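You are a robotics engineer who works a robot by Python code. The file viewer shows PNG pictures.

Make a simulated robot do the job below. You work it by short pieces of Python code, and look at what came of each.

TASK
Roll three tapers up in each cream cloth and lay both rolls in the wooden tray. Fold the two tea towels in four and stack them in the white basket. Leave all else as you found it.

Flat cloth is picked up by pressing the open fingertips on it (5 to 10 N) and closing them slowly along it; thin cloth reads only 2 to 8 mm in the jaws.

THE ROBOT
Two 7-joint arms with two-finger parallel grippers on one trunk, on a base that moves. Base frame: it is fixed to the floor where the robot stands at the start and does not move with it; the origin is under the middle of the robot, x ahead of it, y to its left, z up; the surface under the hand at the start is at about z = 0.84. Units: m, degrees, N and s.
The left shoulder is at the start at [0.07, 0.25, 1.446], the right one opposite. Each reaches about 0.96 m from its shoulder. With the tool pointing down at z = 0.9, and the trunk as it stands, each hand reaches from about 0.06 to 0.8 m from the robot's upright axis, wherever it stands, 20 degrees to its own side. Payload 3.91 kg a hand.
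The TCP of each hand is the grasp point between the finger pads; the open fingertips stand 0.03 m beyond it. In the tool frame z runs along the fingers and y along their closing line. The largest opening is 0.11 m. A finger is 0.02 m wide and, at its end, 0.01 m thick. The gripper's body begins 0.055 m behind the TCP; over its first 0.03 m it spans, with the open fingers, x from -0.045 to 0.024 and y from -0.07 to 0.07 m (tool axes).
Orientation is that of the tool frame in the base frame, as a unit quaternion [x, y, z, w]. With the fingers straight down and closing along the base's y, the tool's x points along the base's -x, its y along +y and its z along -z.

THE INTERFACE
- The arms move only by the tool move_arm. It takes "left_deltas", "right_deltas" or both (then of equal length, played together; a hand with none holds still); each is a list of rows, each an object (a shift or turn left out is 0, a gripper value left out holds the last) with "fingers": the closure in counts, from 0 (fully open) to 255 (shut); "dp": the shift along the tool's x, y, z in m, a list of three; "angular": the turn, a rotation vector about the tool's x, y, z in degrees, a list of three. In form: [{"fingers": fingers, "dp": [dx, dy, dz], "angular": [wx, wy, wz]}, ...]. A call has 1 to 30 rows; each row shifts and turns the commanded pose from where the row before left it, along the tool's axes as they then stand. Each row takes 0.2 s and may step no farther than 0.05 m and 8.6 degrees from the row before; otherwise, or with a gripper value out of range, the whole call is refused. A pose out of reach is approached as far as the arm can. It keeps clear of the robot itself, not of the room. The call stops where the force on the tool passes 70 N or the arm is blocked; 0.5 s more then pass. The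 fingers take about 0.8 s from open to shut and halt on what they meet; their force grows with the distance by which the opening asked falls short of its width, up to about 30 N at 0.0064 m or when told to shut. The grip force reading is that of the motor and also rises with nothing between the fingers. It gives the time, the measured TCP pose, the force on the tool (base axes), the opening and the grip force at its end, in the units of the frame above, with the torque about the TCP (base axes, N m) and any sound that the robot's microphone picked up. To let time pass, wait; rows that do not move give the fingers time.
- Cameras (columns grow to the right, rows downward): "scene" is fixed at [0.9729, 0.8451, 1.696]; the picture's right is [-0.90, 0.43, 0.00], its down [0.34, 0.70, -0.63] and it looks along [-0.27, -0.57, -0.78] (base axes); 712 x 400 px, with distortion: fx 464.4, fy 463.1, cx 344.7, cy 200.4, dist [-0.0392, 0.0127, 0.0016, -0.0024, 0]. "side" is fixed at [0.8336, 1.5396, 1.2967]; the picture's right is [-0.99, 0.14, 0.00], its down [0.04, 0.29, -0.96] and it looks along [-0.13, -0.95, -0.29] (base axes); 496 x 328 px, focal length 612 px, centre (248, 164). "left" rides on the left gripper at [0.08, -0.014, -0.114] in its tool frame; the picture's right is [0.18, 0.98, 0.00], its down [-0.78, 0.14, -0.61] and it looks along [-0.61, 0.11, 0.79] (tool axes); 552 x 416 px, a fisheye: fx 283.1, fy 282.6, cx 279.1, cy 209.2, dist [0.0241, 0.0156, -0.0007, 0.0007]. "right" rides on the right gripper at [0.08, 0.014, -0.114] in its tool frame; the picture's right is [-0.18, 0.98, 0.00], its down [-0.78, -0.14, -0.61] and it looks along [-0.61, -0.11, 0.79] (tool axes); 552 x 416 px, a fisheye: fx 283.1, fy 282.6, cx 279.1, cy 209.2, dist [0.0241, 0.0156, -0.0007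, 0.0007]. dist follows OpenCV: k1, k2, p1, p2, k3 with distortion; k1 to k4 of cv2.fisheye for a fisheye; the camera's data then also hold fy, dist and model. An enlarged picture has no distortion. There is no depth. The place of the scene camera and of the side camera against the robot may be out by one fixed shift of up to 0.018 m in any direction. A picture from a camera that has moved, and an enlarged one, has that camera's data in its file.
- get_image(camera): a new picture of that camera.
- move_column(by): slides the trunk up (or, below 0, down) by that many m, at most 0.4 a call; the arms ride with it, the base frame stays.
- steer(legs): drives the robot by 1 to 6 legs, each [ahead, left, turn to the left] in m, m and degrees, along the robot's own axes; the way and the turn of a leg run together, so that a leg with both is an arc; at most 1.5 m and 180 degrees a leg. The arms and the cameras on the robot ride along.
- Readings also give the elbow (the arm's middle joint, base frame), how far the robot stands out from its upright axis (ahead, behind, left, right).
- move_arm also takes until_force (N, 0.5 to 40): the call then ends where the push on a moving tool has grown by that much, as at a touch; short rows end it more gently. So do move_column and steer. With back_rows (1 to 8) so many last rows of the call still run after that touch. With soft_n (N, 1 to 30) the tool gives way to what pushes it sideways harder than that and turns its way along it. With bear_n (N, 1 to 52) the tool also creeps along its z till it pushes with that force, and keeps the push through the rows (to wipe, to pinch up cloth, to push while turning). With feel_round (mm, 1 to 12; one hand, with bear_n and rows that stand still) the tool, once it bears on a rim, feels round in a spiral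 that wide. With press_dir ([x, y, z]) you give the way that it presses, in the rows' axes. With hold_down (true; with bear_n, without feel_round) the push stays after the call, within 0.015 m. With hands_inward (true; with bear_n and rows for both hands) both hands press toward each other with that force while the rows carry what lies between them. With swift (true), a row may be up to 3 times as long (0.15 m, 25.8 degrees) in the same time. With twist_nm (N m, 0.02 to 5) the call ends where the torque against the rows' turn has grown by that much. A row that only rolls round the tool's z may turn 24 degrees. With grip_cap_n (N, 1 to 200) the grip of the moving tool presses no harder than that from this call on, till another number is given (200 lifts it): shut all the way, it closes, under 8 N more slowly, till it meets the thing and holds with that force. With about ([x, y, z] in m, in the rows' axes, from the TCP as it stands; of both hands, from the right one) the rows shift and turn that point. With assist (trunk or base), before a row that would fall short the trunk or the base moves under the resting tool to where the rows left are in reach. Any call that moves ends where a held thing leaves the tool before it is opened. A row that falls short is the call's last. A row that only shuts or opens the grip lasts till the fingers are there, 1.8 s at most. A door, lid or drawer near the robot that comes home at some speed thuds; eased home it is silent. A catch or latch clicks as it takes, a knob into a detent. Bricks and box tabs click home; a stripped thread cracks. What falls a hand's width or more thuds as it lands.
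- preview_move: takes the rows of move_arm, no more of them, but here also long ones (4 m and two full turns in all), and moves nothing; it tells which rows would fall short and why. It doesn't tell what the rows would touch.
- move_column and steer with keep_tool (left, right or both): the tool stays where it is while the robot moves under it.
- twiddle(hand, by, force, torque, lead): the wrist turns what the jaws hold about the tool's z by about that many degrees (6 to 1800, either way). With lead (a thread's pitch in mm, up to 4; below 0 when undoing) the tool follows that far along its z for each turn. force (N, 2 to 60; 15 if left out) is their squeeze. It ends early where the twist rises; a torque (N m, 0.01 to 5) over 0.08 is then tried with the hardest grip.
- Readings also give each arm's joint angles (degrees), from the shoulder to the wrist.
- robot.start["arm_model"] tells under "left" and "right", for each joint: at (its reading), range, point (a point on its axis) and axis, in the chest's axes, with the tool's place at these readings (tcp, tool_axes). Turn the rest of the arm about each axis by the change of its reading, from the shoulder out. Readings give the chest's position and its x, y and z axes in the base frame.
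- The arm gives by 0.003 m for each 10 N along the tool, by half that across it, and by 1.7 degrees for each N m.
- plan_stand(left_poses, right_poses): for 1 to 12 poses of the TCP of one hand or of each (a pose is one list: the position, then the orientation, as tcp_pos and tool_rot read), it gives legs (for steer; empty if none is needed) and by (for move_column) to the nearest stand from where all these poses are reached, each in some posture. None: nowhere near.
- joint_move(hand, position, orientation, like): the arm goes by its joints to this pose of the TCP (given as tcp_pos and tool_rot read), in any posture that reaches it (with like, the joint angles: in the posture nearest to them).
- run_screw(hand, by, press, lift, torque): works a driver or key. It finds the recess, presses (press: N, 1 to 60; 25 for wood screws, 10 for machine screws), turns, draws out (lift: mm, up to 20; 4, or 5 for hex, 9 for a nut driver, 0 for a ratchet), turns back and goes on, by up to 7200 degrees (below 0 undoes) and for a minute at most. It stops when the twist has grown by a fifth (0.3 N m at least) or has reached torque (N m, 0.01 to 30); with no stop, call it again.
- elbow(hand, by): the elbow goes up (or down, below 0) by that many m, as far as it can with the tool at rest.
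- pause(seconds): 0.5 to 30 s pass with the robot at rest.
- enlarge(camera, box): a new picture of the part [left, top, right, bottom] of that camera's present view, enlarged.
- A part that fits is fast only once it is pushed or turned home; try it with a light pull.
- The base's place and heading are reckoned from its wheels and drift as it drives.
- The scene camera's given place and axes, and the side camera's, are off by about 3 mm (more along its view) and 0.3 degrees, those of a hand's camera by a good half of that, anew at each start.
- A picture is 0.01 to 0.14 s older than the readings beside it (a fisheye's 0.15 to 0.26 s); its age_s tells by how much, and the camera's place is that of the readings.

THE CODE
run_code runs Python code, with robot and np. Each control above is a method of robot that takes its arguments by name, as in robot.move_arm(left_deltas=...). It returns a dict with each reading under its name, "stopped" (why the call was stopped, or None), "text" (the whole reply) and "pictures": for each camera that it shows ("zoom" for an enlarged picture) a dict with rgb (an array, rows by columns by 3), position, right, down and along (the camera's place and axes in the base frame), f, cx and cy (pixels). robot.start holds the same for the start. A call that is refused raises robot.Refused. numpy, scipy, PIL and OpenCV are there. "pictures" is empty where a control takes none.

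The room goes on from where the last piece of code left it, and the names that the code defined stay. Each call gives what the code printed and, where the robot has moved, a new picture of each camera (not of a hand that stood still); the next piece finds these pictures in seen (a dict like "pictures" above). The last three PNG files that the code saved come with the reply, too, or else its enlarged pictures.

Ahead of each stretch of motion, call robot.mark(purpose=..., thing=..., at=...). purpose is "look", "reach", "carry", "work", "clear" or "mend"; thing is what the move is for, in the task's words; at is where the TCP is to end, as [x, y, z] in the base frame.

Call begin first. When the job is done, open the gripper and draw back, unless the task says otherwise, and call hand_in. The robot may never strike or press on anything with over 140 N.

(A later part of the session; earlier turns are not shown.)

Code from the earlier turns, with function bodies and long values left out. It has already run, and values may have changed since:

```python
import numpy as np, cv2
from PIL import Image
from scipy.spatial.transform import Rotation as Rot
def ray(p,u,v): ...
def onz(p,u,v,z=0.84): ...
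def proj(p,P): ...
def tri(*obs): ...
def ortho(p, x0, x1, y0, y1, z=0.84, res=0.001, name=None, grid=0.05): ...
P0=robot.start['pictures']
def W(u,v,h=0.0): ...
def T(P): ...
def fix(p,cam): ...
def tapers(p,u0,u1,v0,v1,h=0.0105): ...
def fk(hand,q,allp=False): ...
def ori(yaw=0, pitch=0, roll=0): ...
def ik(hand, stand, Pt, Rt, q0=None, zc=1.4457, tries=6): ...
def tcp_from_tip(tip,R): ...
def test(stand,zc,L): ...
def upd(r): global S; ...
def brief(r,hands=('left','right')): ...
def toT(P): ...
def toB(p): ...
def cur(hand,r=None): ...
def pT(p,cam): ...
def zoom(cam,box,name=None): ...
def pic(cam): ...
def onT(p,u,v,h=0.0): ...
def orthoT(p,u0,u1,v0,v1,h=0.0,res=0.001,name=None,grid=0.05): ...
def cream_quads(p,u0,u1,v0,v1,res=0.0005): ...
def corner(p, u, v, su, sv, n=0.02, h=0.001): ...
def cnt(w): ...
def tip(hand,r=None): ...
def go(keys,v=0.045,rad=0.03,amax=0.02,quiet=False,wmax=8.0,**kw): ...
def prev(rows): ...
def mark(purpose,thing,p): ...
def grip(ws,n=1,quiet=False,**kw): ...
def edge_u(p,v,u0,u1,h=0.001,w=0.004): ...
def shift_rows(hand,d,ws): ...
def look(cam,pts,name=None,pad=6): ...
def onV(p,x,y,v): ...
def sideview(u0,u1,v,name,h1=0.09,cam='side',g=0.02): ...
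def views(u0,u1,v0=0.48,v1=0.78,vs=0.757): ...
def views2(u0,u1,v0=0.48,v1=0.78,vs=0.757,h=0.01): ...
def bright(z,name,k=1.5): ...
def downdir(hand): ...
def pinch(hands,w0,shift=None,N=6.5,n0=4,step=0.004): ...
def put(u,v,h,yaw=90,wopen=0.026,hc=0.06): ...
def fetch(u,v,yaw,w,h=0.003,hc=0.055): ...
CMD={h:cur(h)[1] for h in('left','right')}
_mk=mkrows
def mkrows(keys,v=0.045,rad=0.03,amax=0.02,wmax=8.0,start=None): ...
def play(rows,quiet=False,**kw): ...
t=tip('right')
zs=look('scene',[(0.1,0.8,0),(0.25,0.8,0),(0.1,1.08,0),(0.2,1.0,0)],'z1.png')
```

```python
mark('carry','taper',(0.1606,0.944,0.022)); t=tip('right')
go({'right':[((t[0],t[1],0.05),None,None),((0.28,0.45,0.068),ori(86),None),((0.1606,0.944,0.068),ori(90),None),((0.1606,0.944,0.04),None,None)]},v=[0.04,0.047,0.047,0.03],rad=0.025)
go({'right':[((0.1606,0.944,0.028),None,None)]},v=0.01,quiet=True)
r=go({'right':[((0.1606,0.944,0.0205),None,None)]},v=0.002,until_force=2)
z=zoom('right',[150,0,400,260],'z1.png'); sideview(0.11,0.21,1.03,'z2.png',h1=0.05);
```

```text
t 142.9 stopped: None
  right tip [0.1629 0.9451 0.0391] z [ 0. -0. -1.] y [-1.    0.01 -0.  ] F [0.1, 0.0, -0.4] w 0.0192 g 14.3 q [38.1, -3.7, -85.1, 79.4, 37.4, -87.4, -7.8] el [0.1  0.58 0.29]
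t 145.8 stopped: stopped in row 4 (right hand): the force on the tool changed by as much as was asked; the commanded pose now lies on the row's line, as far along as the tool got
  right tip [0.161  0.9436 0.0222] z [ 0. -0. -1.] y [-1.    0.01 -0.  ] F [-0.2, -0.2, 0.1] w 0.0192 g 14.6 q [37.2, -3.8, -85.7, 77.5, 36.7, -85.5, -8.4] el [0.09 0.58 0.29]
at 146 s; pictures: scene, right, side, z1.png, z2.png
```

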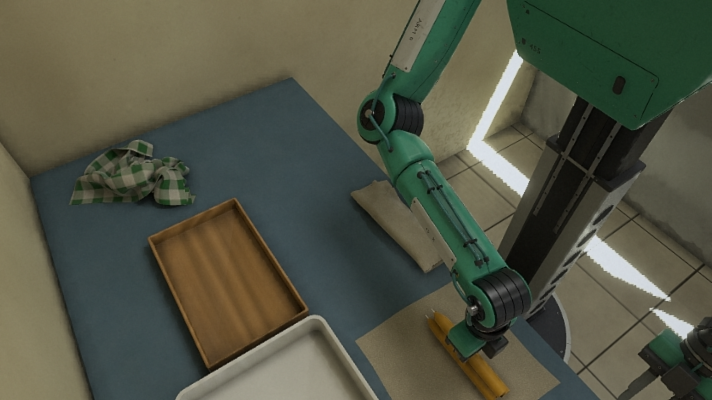

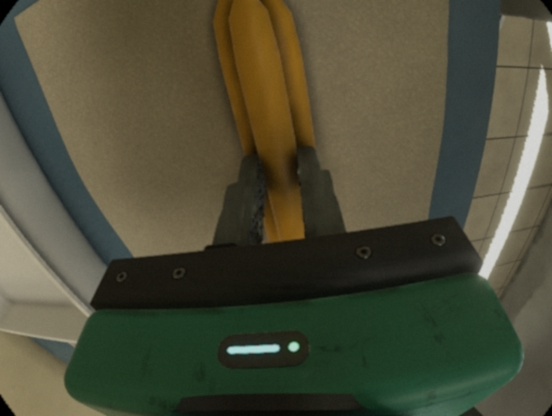

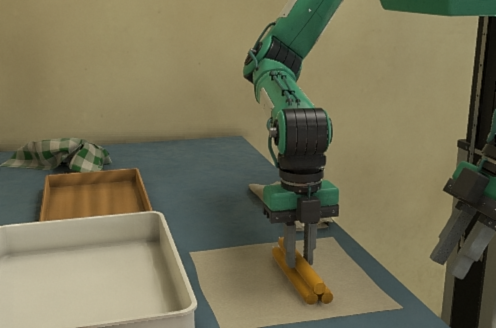

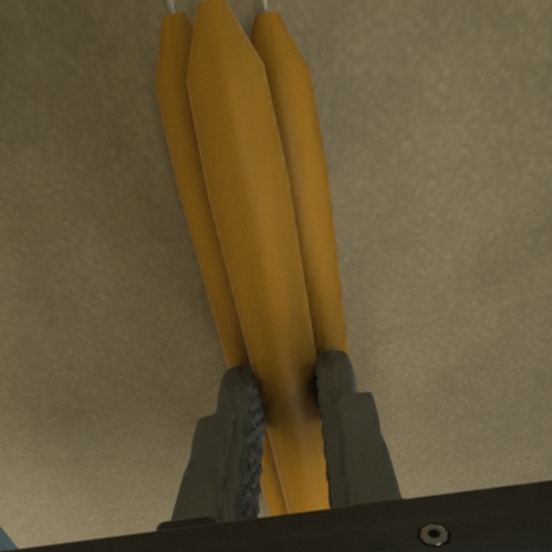

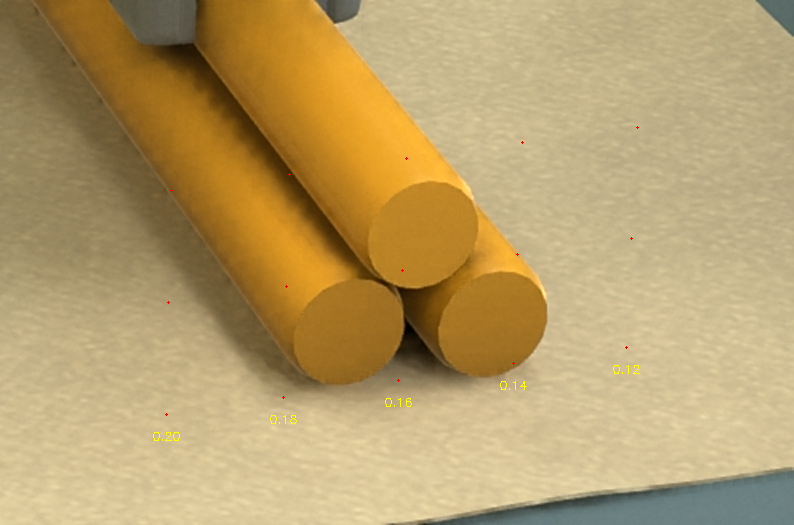

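```python
mark('clear','taper',(0.1606,0.944,0.06))
grip({'right':0.026},n=2)
sideview(0.11,0.21,1.03,'z2.png',h1=0.05);
```

```text
t 146.6 stopped: None
  right tip [0.1609 0.9427 0.0223] z [ 0. -0. -1.] y [-1.    0.01 -0.  ] F [0.0, -0.1, 0.1] w 0.0264 g 0.0 q [37.2, -3.7, -85.6, 77.6, 36.7, -85.6, -8.4] el [0.09 0.58 0.29]
at 147 s; pictures: scene, right, side, z2.png
```

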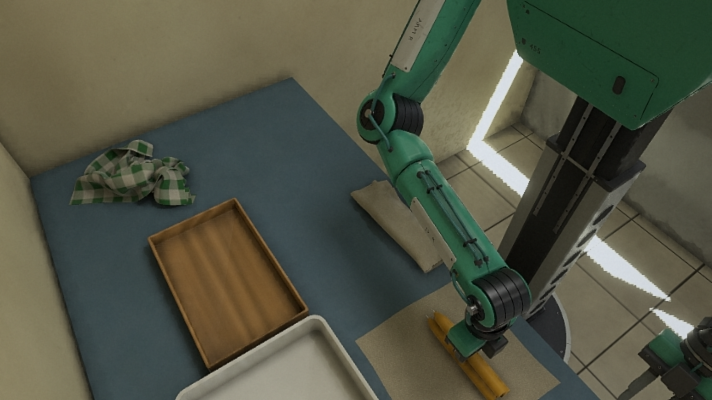

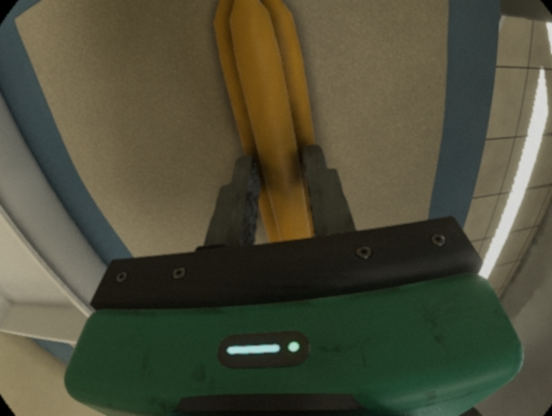

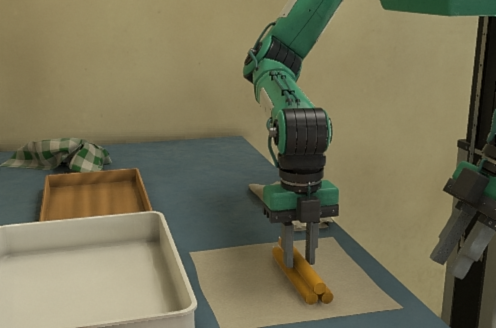

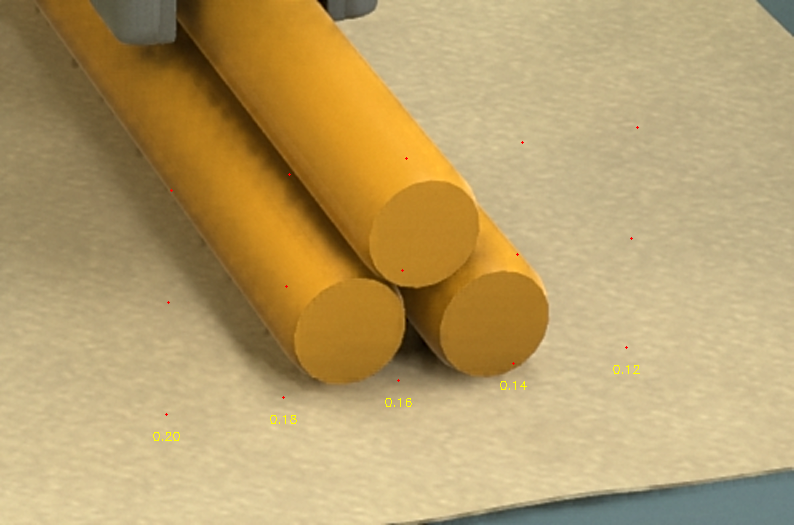

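```python
vR,vL=0.845,1.038
keys={'right':[((0.1606,0.943,0.065),None,None),((0.062,vR,0.055),ori(0,-38),0.03),((0.0585,vR,0.022),None,None)],
      'left':[((0.052,1.16,0.10),None,None),((0.062,vL,0.055),ori(0,-38),0.03),((0.061,vL,0.022),None,None)]}
arc=[((0.066,0.035),-28),((0.095,0.068),-12),((0.14,0.083),10),((0.178,0.062),32),((0.192,0.02),45)]
k2={'right':keys['right']+[((u,vR+0.009,h),ori(0,p),None) for (u,h),p in arc],'left':keys['left']+[((u,vL-0.009,h),ori(0,p),None) for (u,h),p in arc]}
q=prev(mkrows(k2))
if 'every row' in q['text']:
    mark('reach','cream cloth',(0.0585,vR,0.007))
    go(keys,v=[0.03,0.045,0.025],rad=0.02)
    pr=pic('right'); pl=pic('left')
    print(edge_u(pr,vR,0.03,0.058),edge_u(pl,vL,0.03,0.06))
    print(corner(pr,0.04,0.806,-1,-1),corner(pl,0.043,1.078,-1,1))
```

```text
26 rows: every row is in reach
t 150.8 stopped: None
  right tip [0.0584 0.8452 0.022 ] z [ 0.62 -0.   -0.79] y [-0.    1.   -0.01] F [0.2, -0.3, 0.3] w 0.0304 g 0.1 q [4.0, 11.1, -83.4, 101.7, -32.6, -87.0, 83.9] el [-0.12  0.48  0.21]
  left tip [0.0613 1.0376 0.023 ] z [ 0.62 -0.   -0.79] y [-0.  1. -0.] F [0.0, 0.4, -0.1] w 0.0306 g 0.0 q [17.9, 57.0, -98.9, 121.3, -29.5, -69.4, 107.0] el [-0.08  1.36  0.38]
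0.0425 0.0515
[0.04    0.80775] [0.04847875 1.07575   ]
at 151 s; pictures: scene, right, left, side
```

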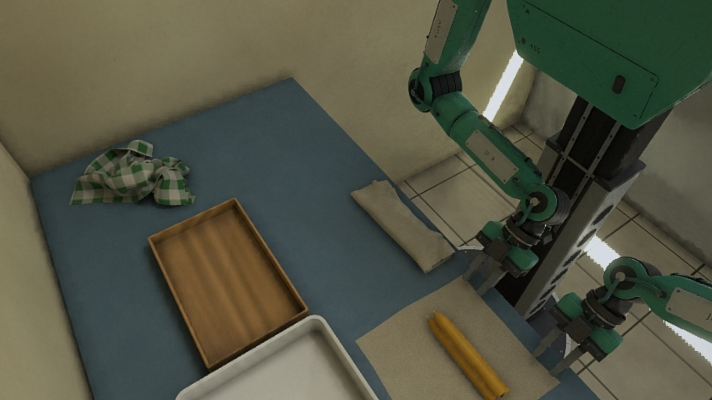

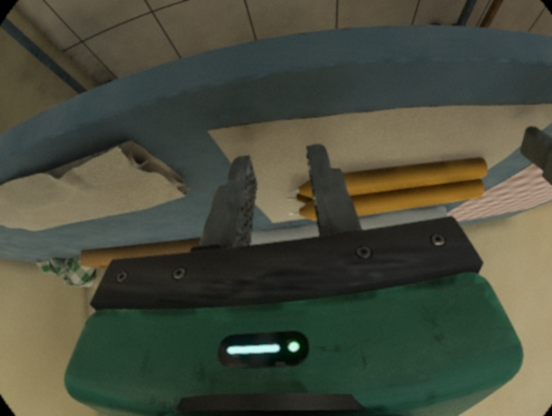

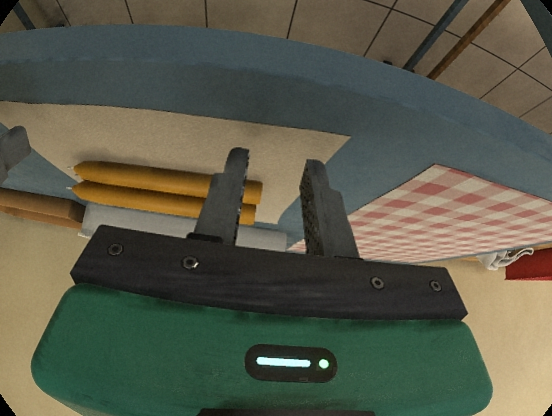

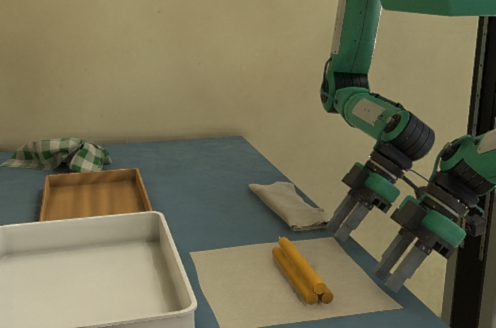

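```python
go({'right':[((0.057,vR,0.009),None,None)],'left':[((0.062,vL,0.009),None,None)]},v=0.008,quiet=True)
mark('work','cream cloth',(0.057,vR+0.009,0.006))
r=pinch(['right','left'],0.03,{'right':(0,0.009,0),'left':(0,-0.009,0)},N=6)
z=zoom('right',[170,60,400,240],'z1.png'); z=zoom('left',[170,60,400,240],'z3.png'); sideview(0.03,0.21,1.03,'z2.png',h1=0.06);
```

```text
t 152.8 stopped: None
  right tip [0.0567 0.8459 0.0059] z [ 0.62 -0.   -0.78] y [ 0.01  1.   -0.  ] F [0.8, -0.8, 8.2] w 0.0302 g 0.1 q [3.4, 10.7, -83.3, 98.9, -33.6, -84.9, 85.8] el [-0.13  0.48  0.21]
  left tip [0.0623 1.0379 0.0059] z [ 0.62  0.   -0.79] y [-0.  1. -0.] F [-0.2, 0.9, 5.8] w 0.0306 g 0.1 q [18.3, 55.6, -99.8, 118.2, -30.2, -68.3, 108.7] el [-0.08  1.35  0.37]
t 155.0 stopped: None
  right tip [0.0564 0.8546 0.0058] z [ 0.62 -0.01 -0.79] y [ 0.  1. -0.] F [0.6, -1.1, 5.1] w 0.0016 g 17.4 q [3.3, 9.3, -83.2, 97.8, -33.6, -85.3, 85.3] el [-0.13  0.49  0.21]
  left tip [0.0622 1.0285 0.0058] z [ 0.62  0.   -0.79] y [-0.  1. -0.] F [-0.1, 0.9, 5.9] w 0.0064 g 21.8 q [18.0, 54.5, -99.5, 118.2, -30.0, -69.2, 107.9] el [-0.08  1.35  0.37]
at 155 s; pictures: scene, right, left, side, z1.png, z3.png, z2.png
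```

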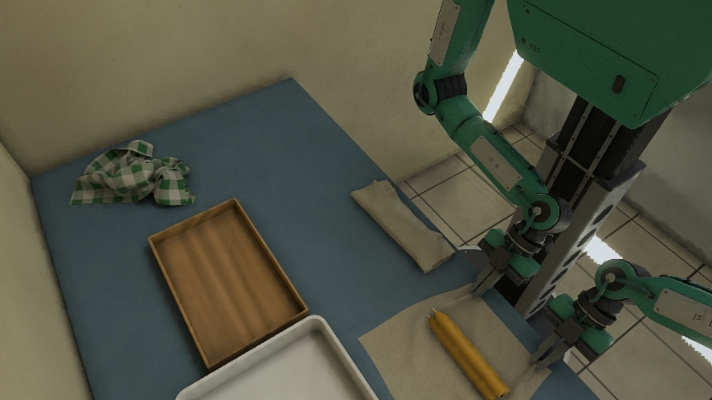

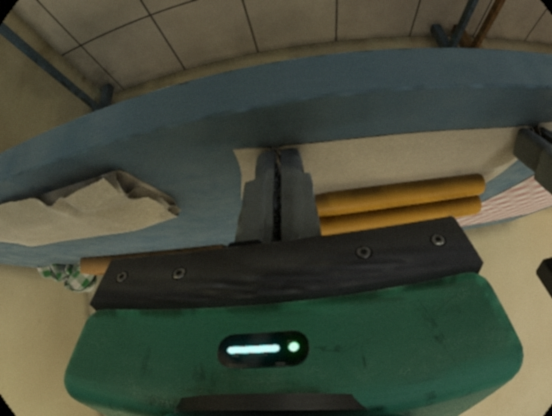

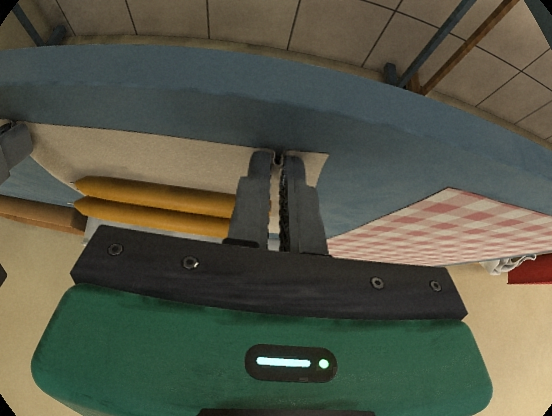

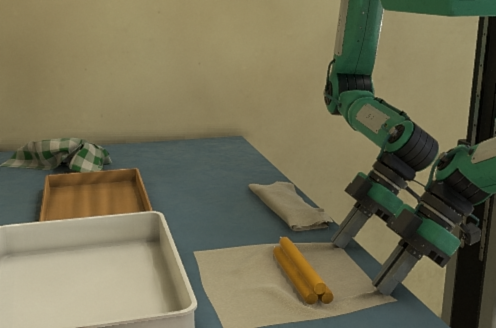

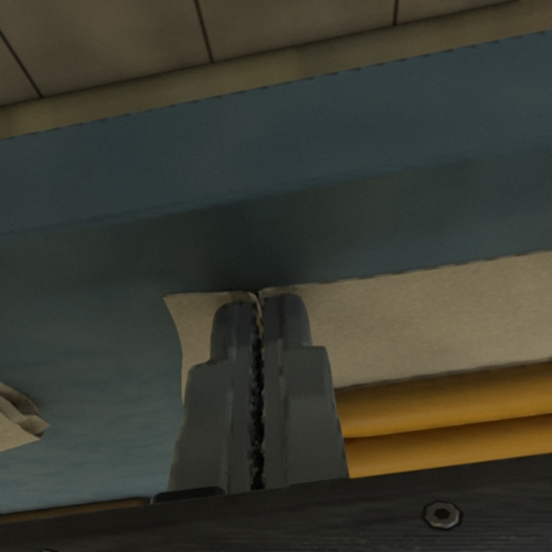

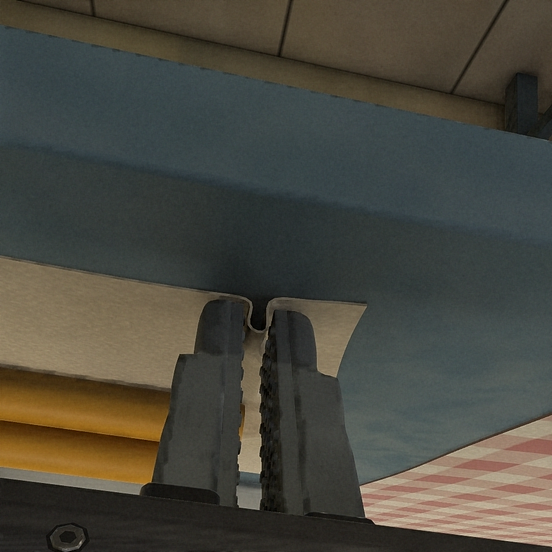

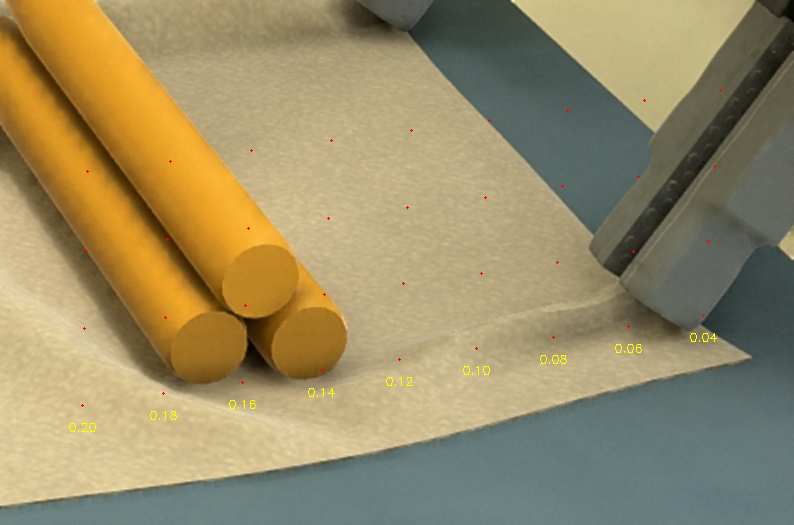

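```python
mark('work','cream cloth',(0.191,0.854,0.019))
arc=[((0.068,0.031),-31),((0.094,0.061),-18),((0.1455,0.080),5),((0.181,0.064),22),((0.192,0.048),32)]
keys={'right':[((u,0.854,h),ori(0,p),None) for i,((u,h),p) in enumerate(arc)],
      'left':[((u+0.002*(5-i)/5,1.029,h-0.001),ori(0,p),None) for i,((u,h),p) in enumerate(arc)]}
r=go(keys,v=0.018,rad=0.02,wmax=7)
sideview(0.10,0.24,1.04,'z2.png',h1=0.08);
```

```text
t 158.3 stopped: None
  right tip [0.1916 0.8538 0.0469] z [-0.53 -0.   -0.85] y [ 0.  1. -0.] F [-0.4, 0.3, 0.0] w 0.0016 g 17.8 q [28.1, -5.5, -49.4, 66.3, 41.7, -110.3, 51.2] el [0.05 0.59 0.26]
  left tip [0.1918 1.0293 0.0453] z [-0.53 -0.   -0.85] y [ 0.  1. -0.] F [0.2, -0.2, -0.2] w 0.0064 g 21.4 q [50.8, 41.0, -89.8, 86.9, 84.8, -85.0, 46.1] el [0.09 1.28 0.4 ]
at 159 s; pictures: scene, right, left, side, z2.png
```

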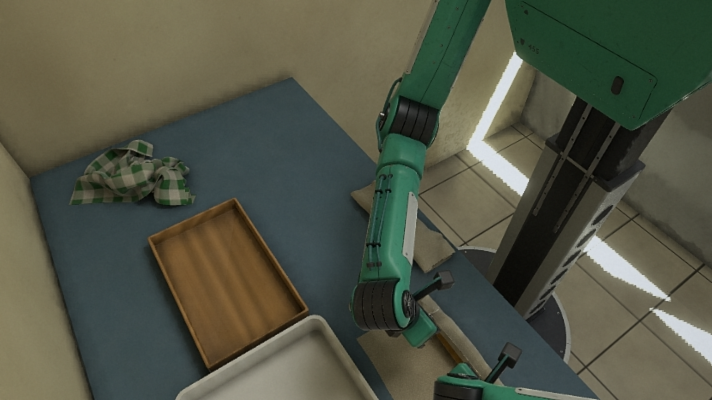

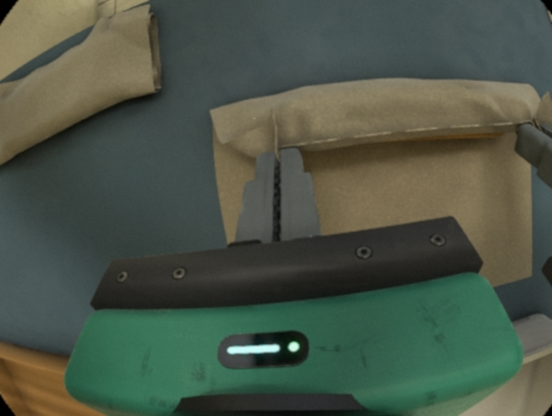

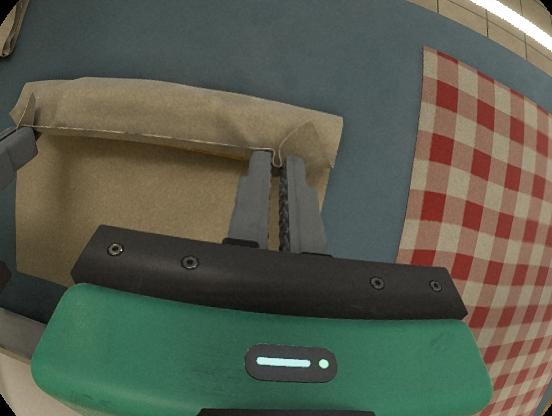

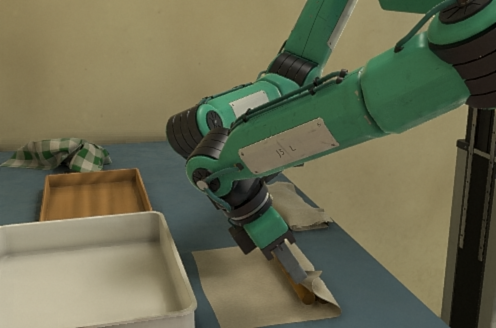

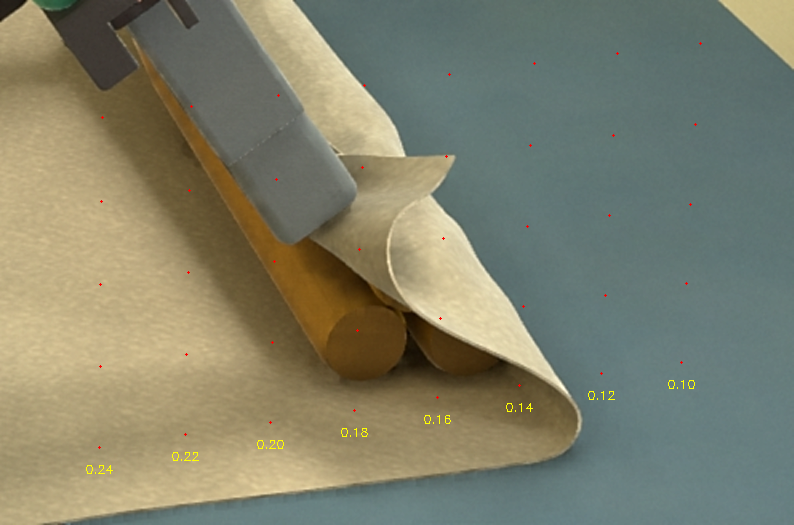

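```python
arc=[((0.197,0.034),39),((0.194,0.021),45)]
keys={'right':[((u,0.854,h),ori(0,p),None) for i,((u,h),p) in enumerate(arc)],
      'left':[((u,1.029,h-0.001),ori(0,p),None) for i,((u,h),p) in enumerate(arc)]}
r=go(keys,v=0.008,rad=0.01,wmax=6)
sideview(0.10,0.24,1.04,'z2.png',h1=0.08); bright(zoom('right',[190,40,552,220]),'z1.png',1.5)
```

```text
t 160.2 stopped: None
  right tip [0.1951 0.8538 0.02  ] z [-0.7  -0.   -0.71] y [-0.  1. -0.] F [-0.5, 0.4, 0.0] w 0.0016 g 17.1 q [35.7, -9.4, -53.7, 44.0, 54.6, -107.7, 44.6] el [0.09 0.61 0.29]
  left tip [0.1943 1.0289 0.0206] z [-0.7  -0.   -0.71] y [-0.  1. -0.] F [0.0, -0.1, 0.6] w 0.0064 g 21.6 q [49.5, 33.1, -90.1, 70.1, 92.6, -93.1, 37.1] el [0.11 1.24 0.38]
at 160 s; pictures: scene, right, left, side, z2.png, z1.png
```

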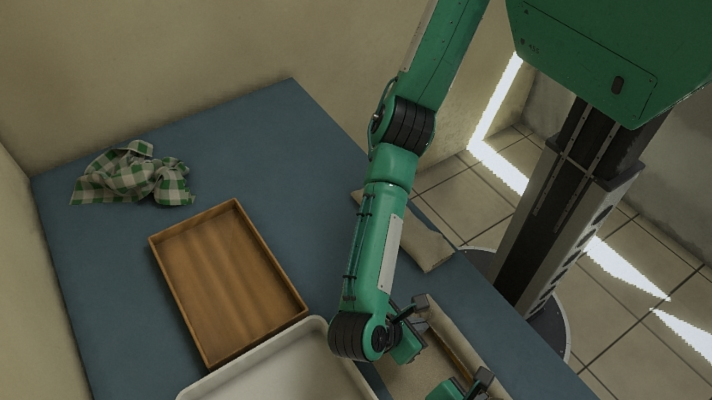

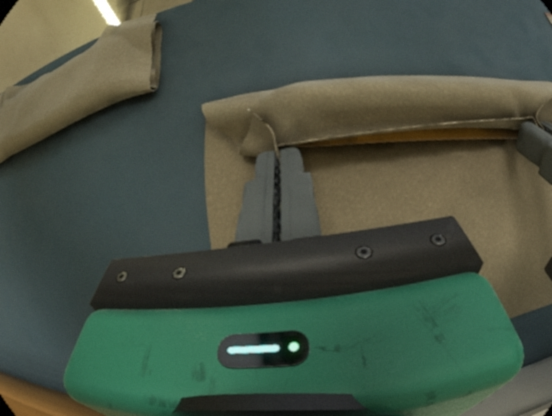

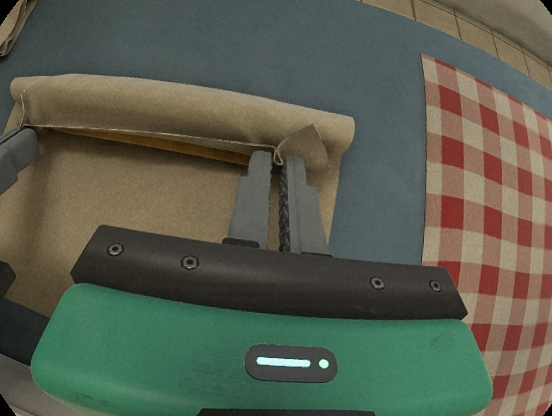

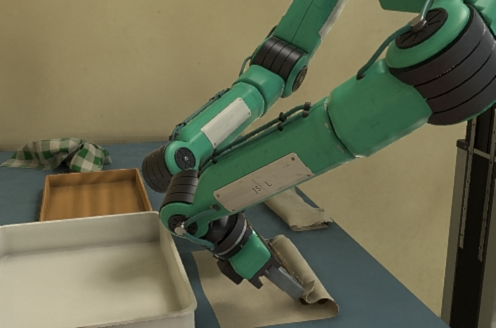

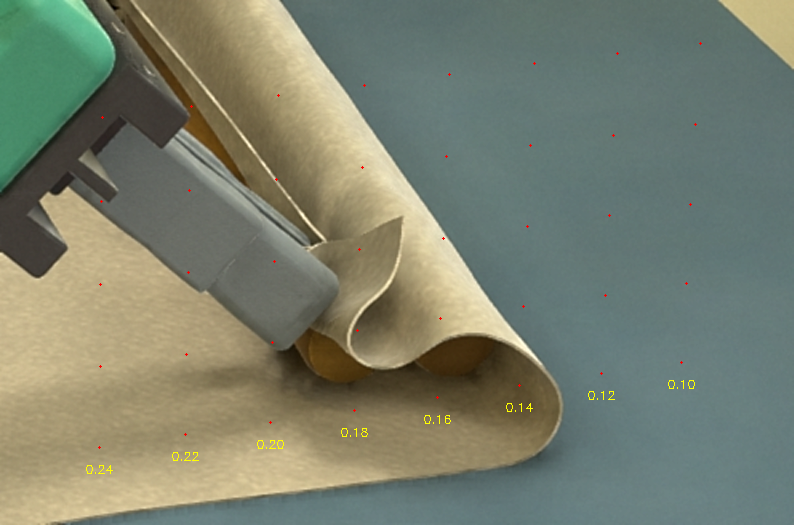

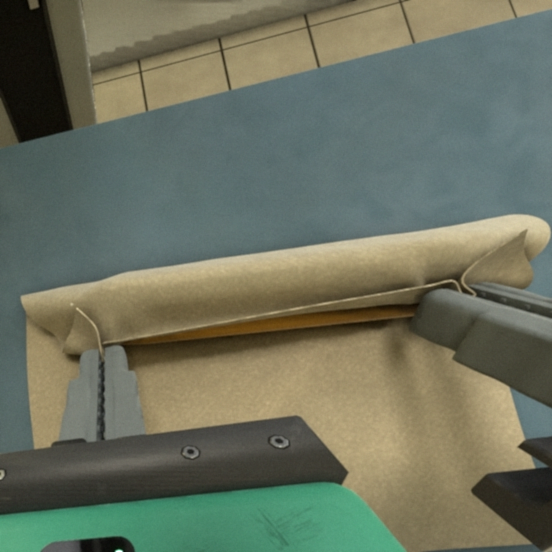

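```python
mark('clear','cream cloth',(0.23,0.854,0.035))
r=play({h:[{'fingers':cnt(w)} for w in (0.016,0.03)] for h in('right','left')},quiet=True)
r=go({'right':[((0.215,0.853,0.024),None,None),((0.25,0.850,0.035),ori(0,26),None)],'left':[((0.215,1.030,0.024),None,None),((0.25,1.033,0.035),ori(0,26),None)]},v=0.015,rad=0.012)
sideview(0.10,0.24,1.04,'z2.png',h1=0.08); bright(zoom('right',[190,0,552,220]),'z1.png',1.5); bright(zoom('left',[0,0,370,220]),'z3.png',1.3)
```

```text
t 163.3 stopped: None
  right tip [0.2493 0.8487 0.0353] z [-0.44 -0.   -0.9 ] y [-0.  1. -0.] F [-0.2, 0.1, -0.1] w 0.0308 g 0.1 q [36.1, -4.3, -56.1, 58.6, 46.6, -101.6, 49.4] el [0.09 0.58 0.29]
  left tip [0.2505 1.0335 0.0346] z [-0.44 -0.   -0.9 ] y [ 0.  1. -0.] F [0.0, 0.2, -0.5] w 0.0304 g 0.1 q [52.2, 38.1, -88.3, 79.9, 81.6, -82.6, 42.2] el [0.11 1.26 0.4 ]
at 163 s; pictures: scene, right, left, side, z2.png, z1.png, z3.png
```

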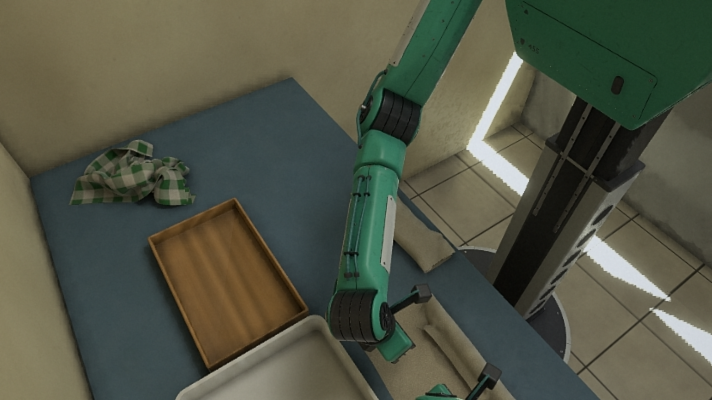

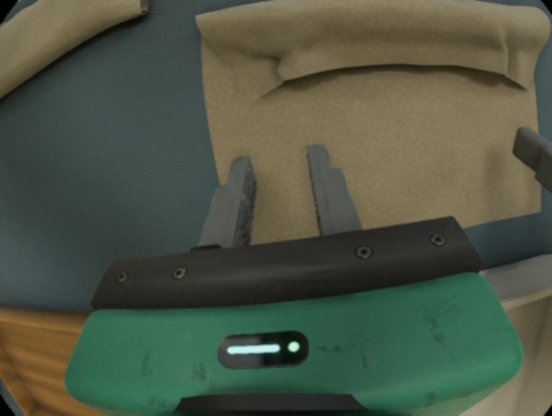

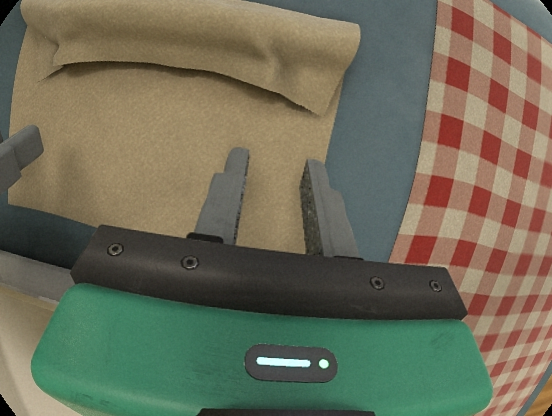

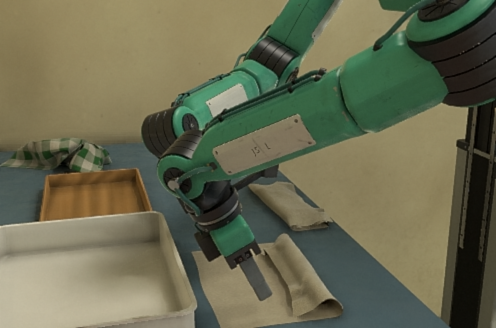

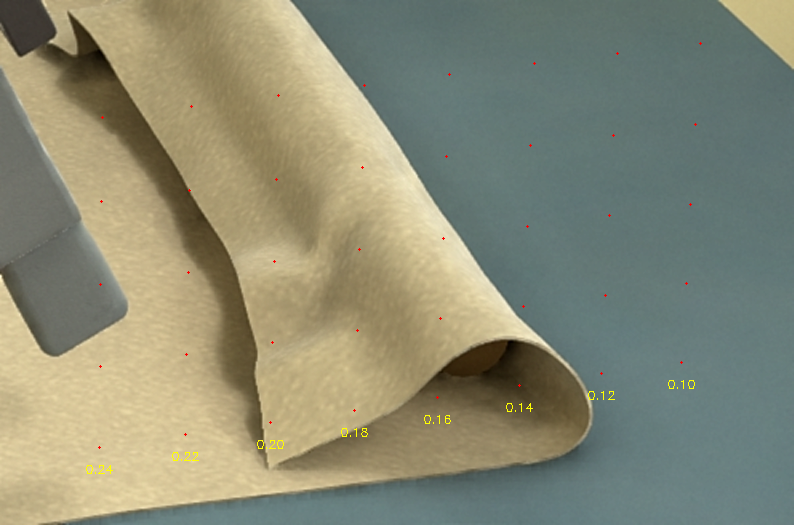

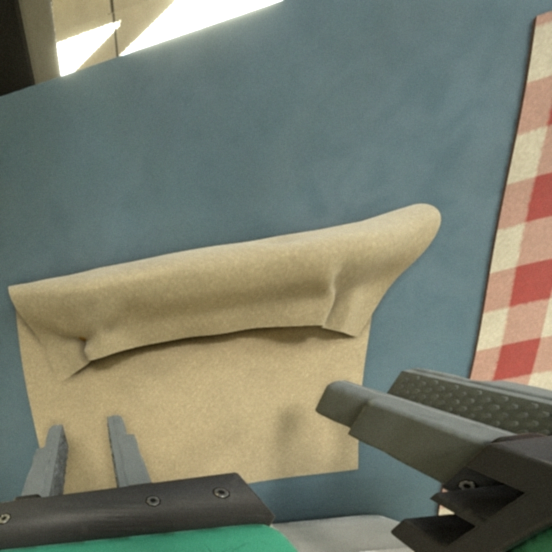

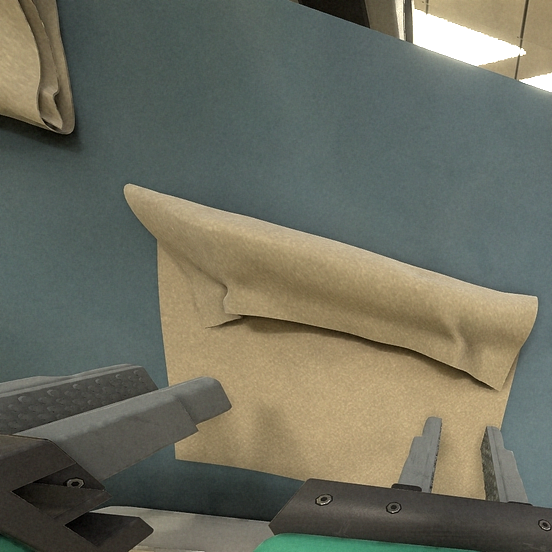

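```python
A=zoom('left',[0,0,370,220]); B=zoom('right',[190,0,552,240]); zd=look('side',[(0.10,1.04,-0.01),(0.24,1.04,-0.01),(0.10,1.04,0.08),(0.24,1.04,0.08)])
def cross(p1,a,p2,b,v):
    # intersect, in the u-h plane, the planes through each ray and the v axis
    o1,d1=ray(p1,*a); o2,d2=ray(p2,*b)
    M=np.array([[d1[0],-d2[0]],[d1[2],-d2[2]]]); t=np.linalg.solve(M,(o2-o1)[[0,2]])
    return (o1+t[0]*d1).round(4),(o2+t[1]*d2).round(4)
for a,b in(((300,322),(135/1.6,75/1.6)),((350,335),(175/1.6,160/1.6)),((410,354),(215/1.6,232/1.6))):
    print(cross(A,a,zd,b,0))
print('far R',[edge_u(B,v,0.295,0.33) for v in(0.86,0.9,0.94,1.0)],'far L',[edge_u(A,v,0.295,0.33) for v in(0.86,0.9,0.94)])
ims=[orthoT(p,0.10,0.34,0.79,1.09,h=0.0,res=0.0005,grid=0.02) for p in(A,B)]
Image.fromarray(np.clip(np.hstack(ims)*1.4,0,255).astype(np.uint8)).save('o1.png')
zb=pT(P0['left'],'left')
```

```text
(array([0.1989, 0.9183, 0.0369]), array([0.1989, 0.9362, 0.0369]))
(array([0.1987, 0.9455, 0.029 ]), array([0.1987, 0.9672, 0.029 ]))
(array([0.2046, 0.9875, 0.0343]), array([0.2046, 1.0135, 0.0343]))
far R [np.float64(0.3068), np.float64(0.3068), np.float64(0.3068), np.float64(0.318)] far L [np.float64(0.3143), np.float64(0.3175), np.float64(0.3145)]
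at 163 s; pictures: o1.png
```

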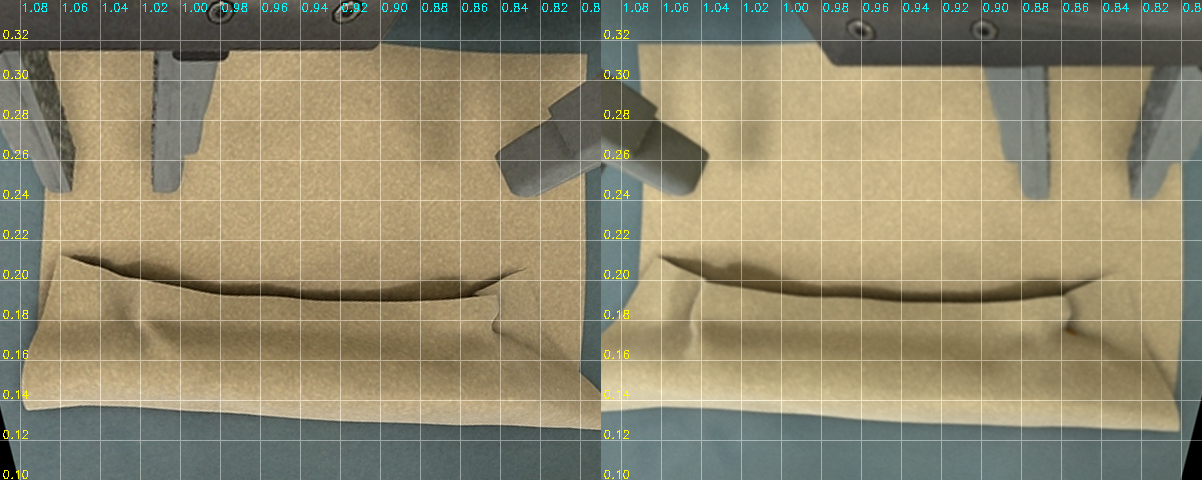

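```python
mark('work','cream cloth',(0.196,0.852,0.007))
P=[(0.203,0.036),(0.2005,0.017),(0.199,0.009),(0.197,0.007)]
keys={'right':[((u-0.002,0.852,h),ori(0,24),0.056) for u,h in P],'left':[((u+0.002,1.030,h-0.0005),ori(0,24),0.056) for u,h in P]}
r=go(keys,v=[0.02,0.008,0.004,0.003],rad=0.005)
sideview(0.10,0.24,1.04,'z1.png',h1=0.08)
vR,vL=0.845,1.038
mark('reach','cream cloth',(0.30,vR,0.005))
r=go({'right':[((0.225,0.852,0.010),None,None),((0.299,vR,0.016),None,0.03)],'left':[((0.229,1.030,0.010),None,None),((0.3035,vL,0.016),None,0.03)]},v=[0.012,0.02],rad=0.01)
sideview(0.10,0.24,1.04,'z2.png',h1=0.08); sideview(0.25,0.42,1.06,'z3.png',h1=0.10);
```

```text
t 165.4 stopped: None
  right tip [0.1956 0.8522 0.0077] z [-0.41 -0.01 -0.91] y [ 0.    1.   -0.01] F [-0.2, 0.0, 0.0] w 0.0556 g 0.0 q [29.5, -2.0, -58.6, 66.3, 43.0, -99.5, 53.7] el [0.05 0.56 0.26]
  left tip [0.1987 1.0295 0.0069] z [-0.41 -0.   -0.91] y [ 0.  1. -0.] F [1.0, -0.1, 0.2] w 0.0566 g 0.5 q [48.4, 40.9, -90.8, 86.8, 76.9, -76.9, 47.4] el [0.09 1.28 0.4 ]
t 167.4 stopped: None
  right tip [0.2987 0.845  0.0152] z [-0.41 -0.   -0.91] y [-0.  1. -0.] F [-0.4, -0.1, 0.1] w 0.0308 g 0.1 q [40.9, -8.2, -54.7, 44.3, 45.0, -95.5, 41.9] el [0.11 0.61 0.31]
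  left tip [0.3039 1.0383 0.0159] z [-0.41  0.   -0.91] y [ 0.  1. -0.] F [0.0, 0.2, -0.4] w 0.0304 g 0.0 q [53.6, 32.6, -88.2, 67.5, 82.1, -81.4, 35.2] el [0.13 1.23 0.4 ]
at 167 s; pictures: scene, right, left, side, z1.png, z2.png, z3.png
```

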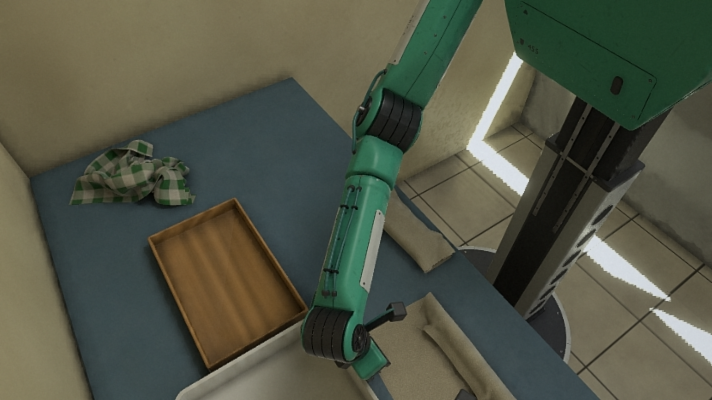

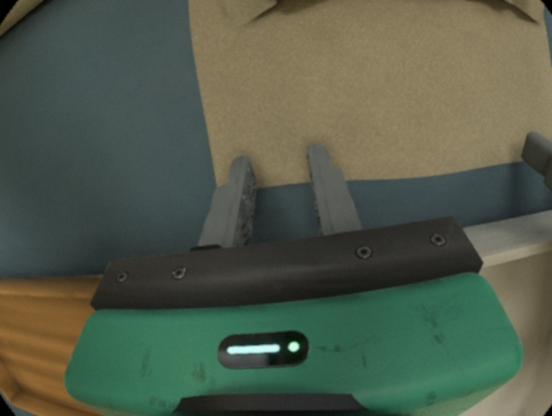

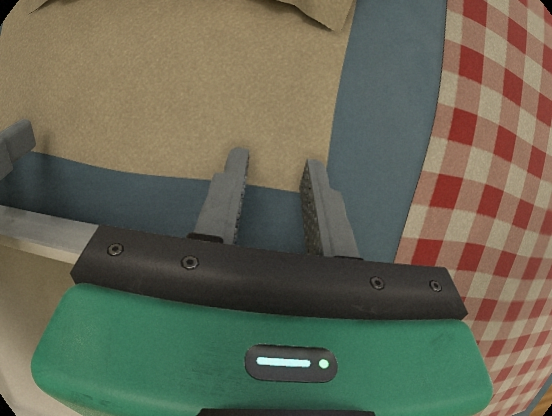

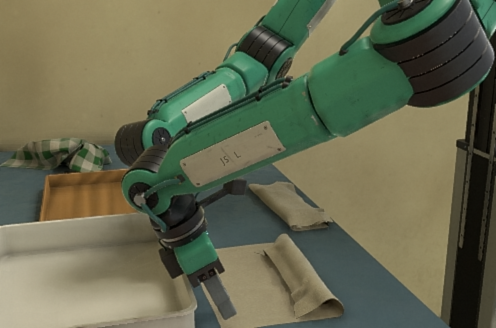

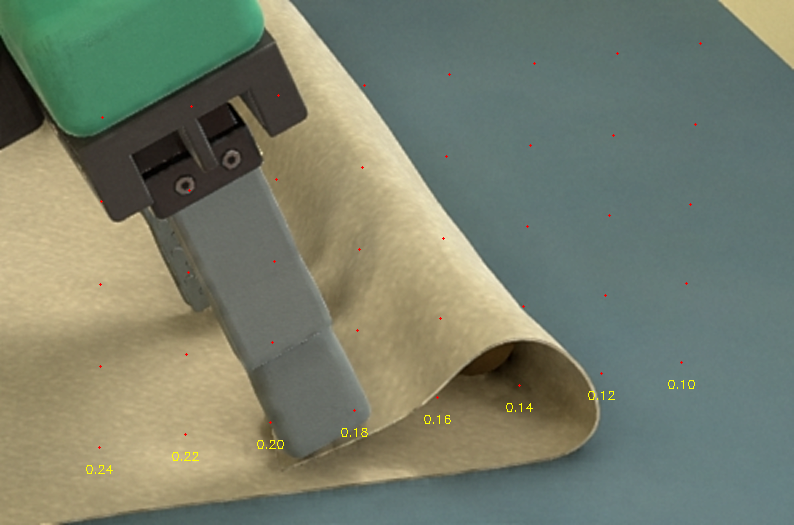

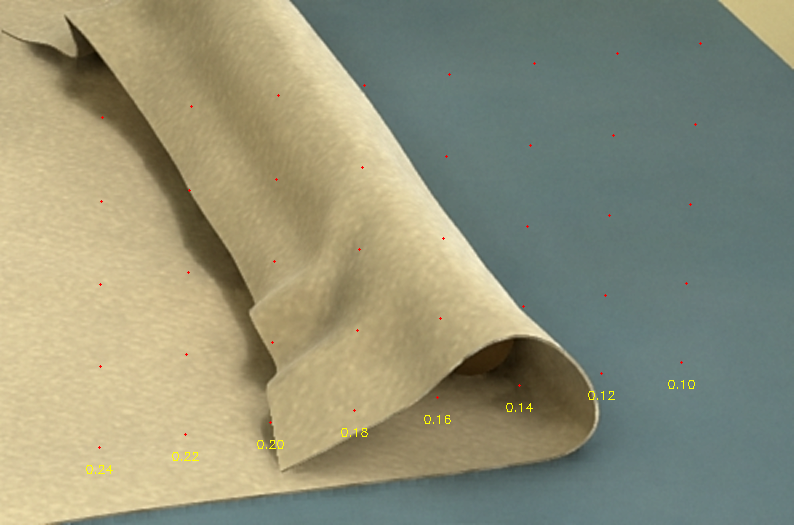

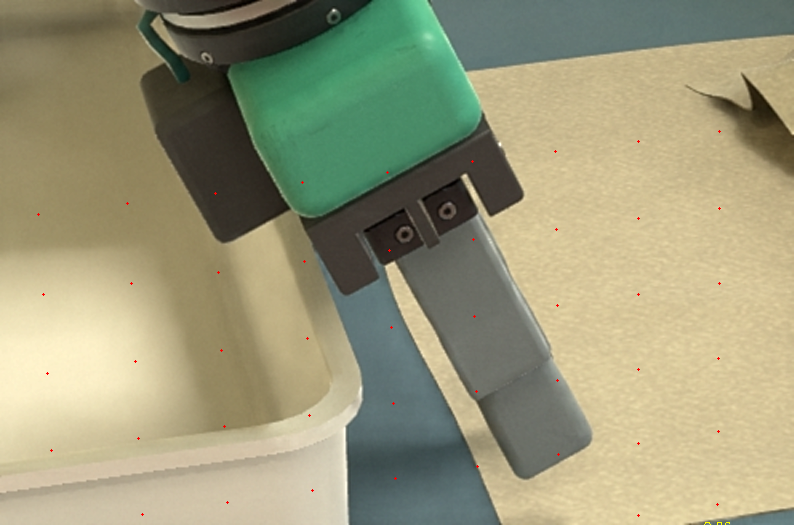

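```python
pr=pic('right'); pl=pic('left')
eR,eL=edge_u(pr,vR,0.302,0.33,w=0.002),edge_u(pl,vL,0.305,0.335,w=0.002); print(eR,eL)
assert abs(eR-0.3135)<0.006 and abs(eL-0.318)<0.006
go({'right':[((eR-0.0135,vR,0.007),None,None)],'left':[((eL-0.0135,vL,0.007),None,None)]},v=0.008,quiet=True)
mark('work','cream cloth',(0.30,vR+0.009,0.004))
r=pinch(['right','left'],0.03,{'right':(0,0.009,0),'left':(0,-0.009,0)},N=6)
z=zoom('right',[170,20,400,240],'z1.png'); z=zoom('left',[170,20,400,240],'z3.png'); sideview(0.10,0.34,1.04,'z2.png',h1=0.06);
```

```text
0.3128 0.3195
t 169.2 stopped: None
  right tip [0.2991 0.8455 0.003 ] z [-0.41 -0.   -0.91] y [-0.  1. -0.] F [-0.7, -0.9, 6.4] w 0.0308 g 0.1 q [41.3, -9.6, -54.8, 40.1, 44.6, -93.2, 40.2] el [0.12 0.62 0.32]
  left tip [0.3062 1.0372 0.0029] z [-0.41  0.   -0.91] y [ 0.  1. -0.] F [-0.1, -0.2, 6.0] w 0.0304 g 0.0 q [52.8, 31.0, -88.1, 64.2, 81.7, -80.5, 33.6] el [0.13 1.22 0.39]
t 171.3 stopped: None
  right tip [0.2999 0.8534 0.0031] z [-0.41 -0.   -0.91] y [-0.  1. -0.] F [-0.2, -1.4, 6.2] w 0.0016 g 22.0 q [41.9, -10.9, -54.7, 38.2, 44.4, -92.7, 40.0] el [0.12 0.63 0.32]
  left tip [0.3064 1.029  0.0027] z [-0.41  0.   -0.91] y [ 0.  1. -0.] F [-0.5, 1.5, 5.0] w 0.0016 g 24.3 q [52.8, 30.2, -88.0, 64.1, 81.6, -80.9, 34.3] el [0.13 1.22 0.39]
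at 171 s; pictures: scene, right, left, side, z1.png, z3.png, z2.png
```

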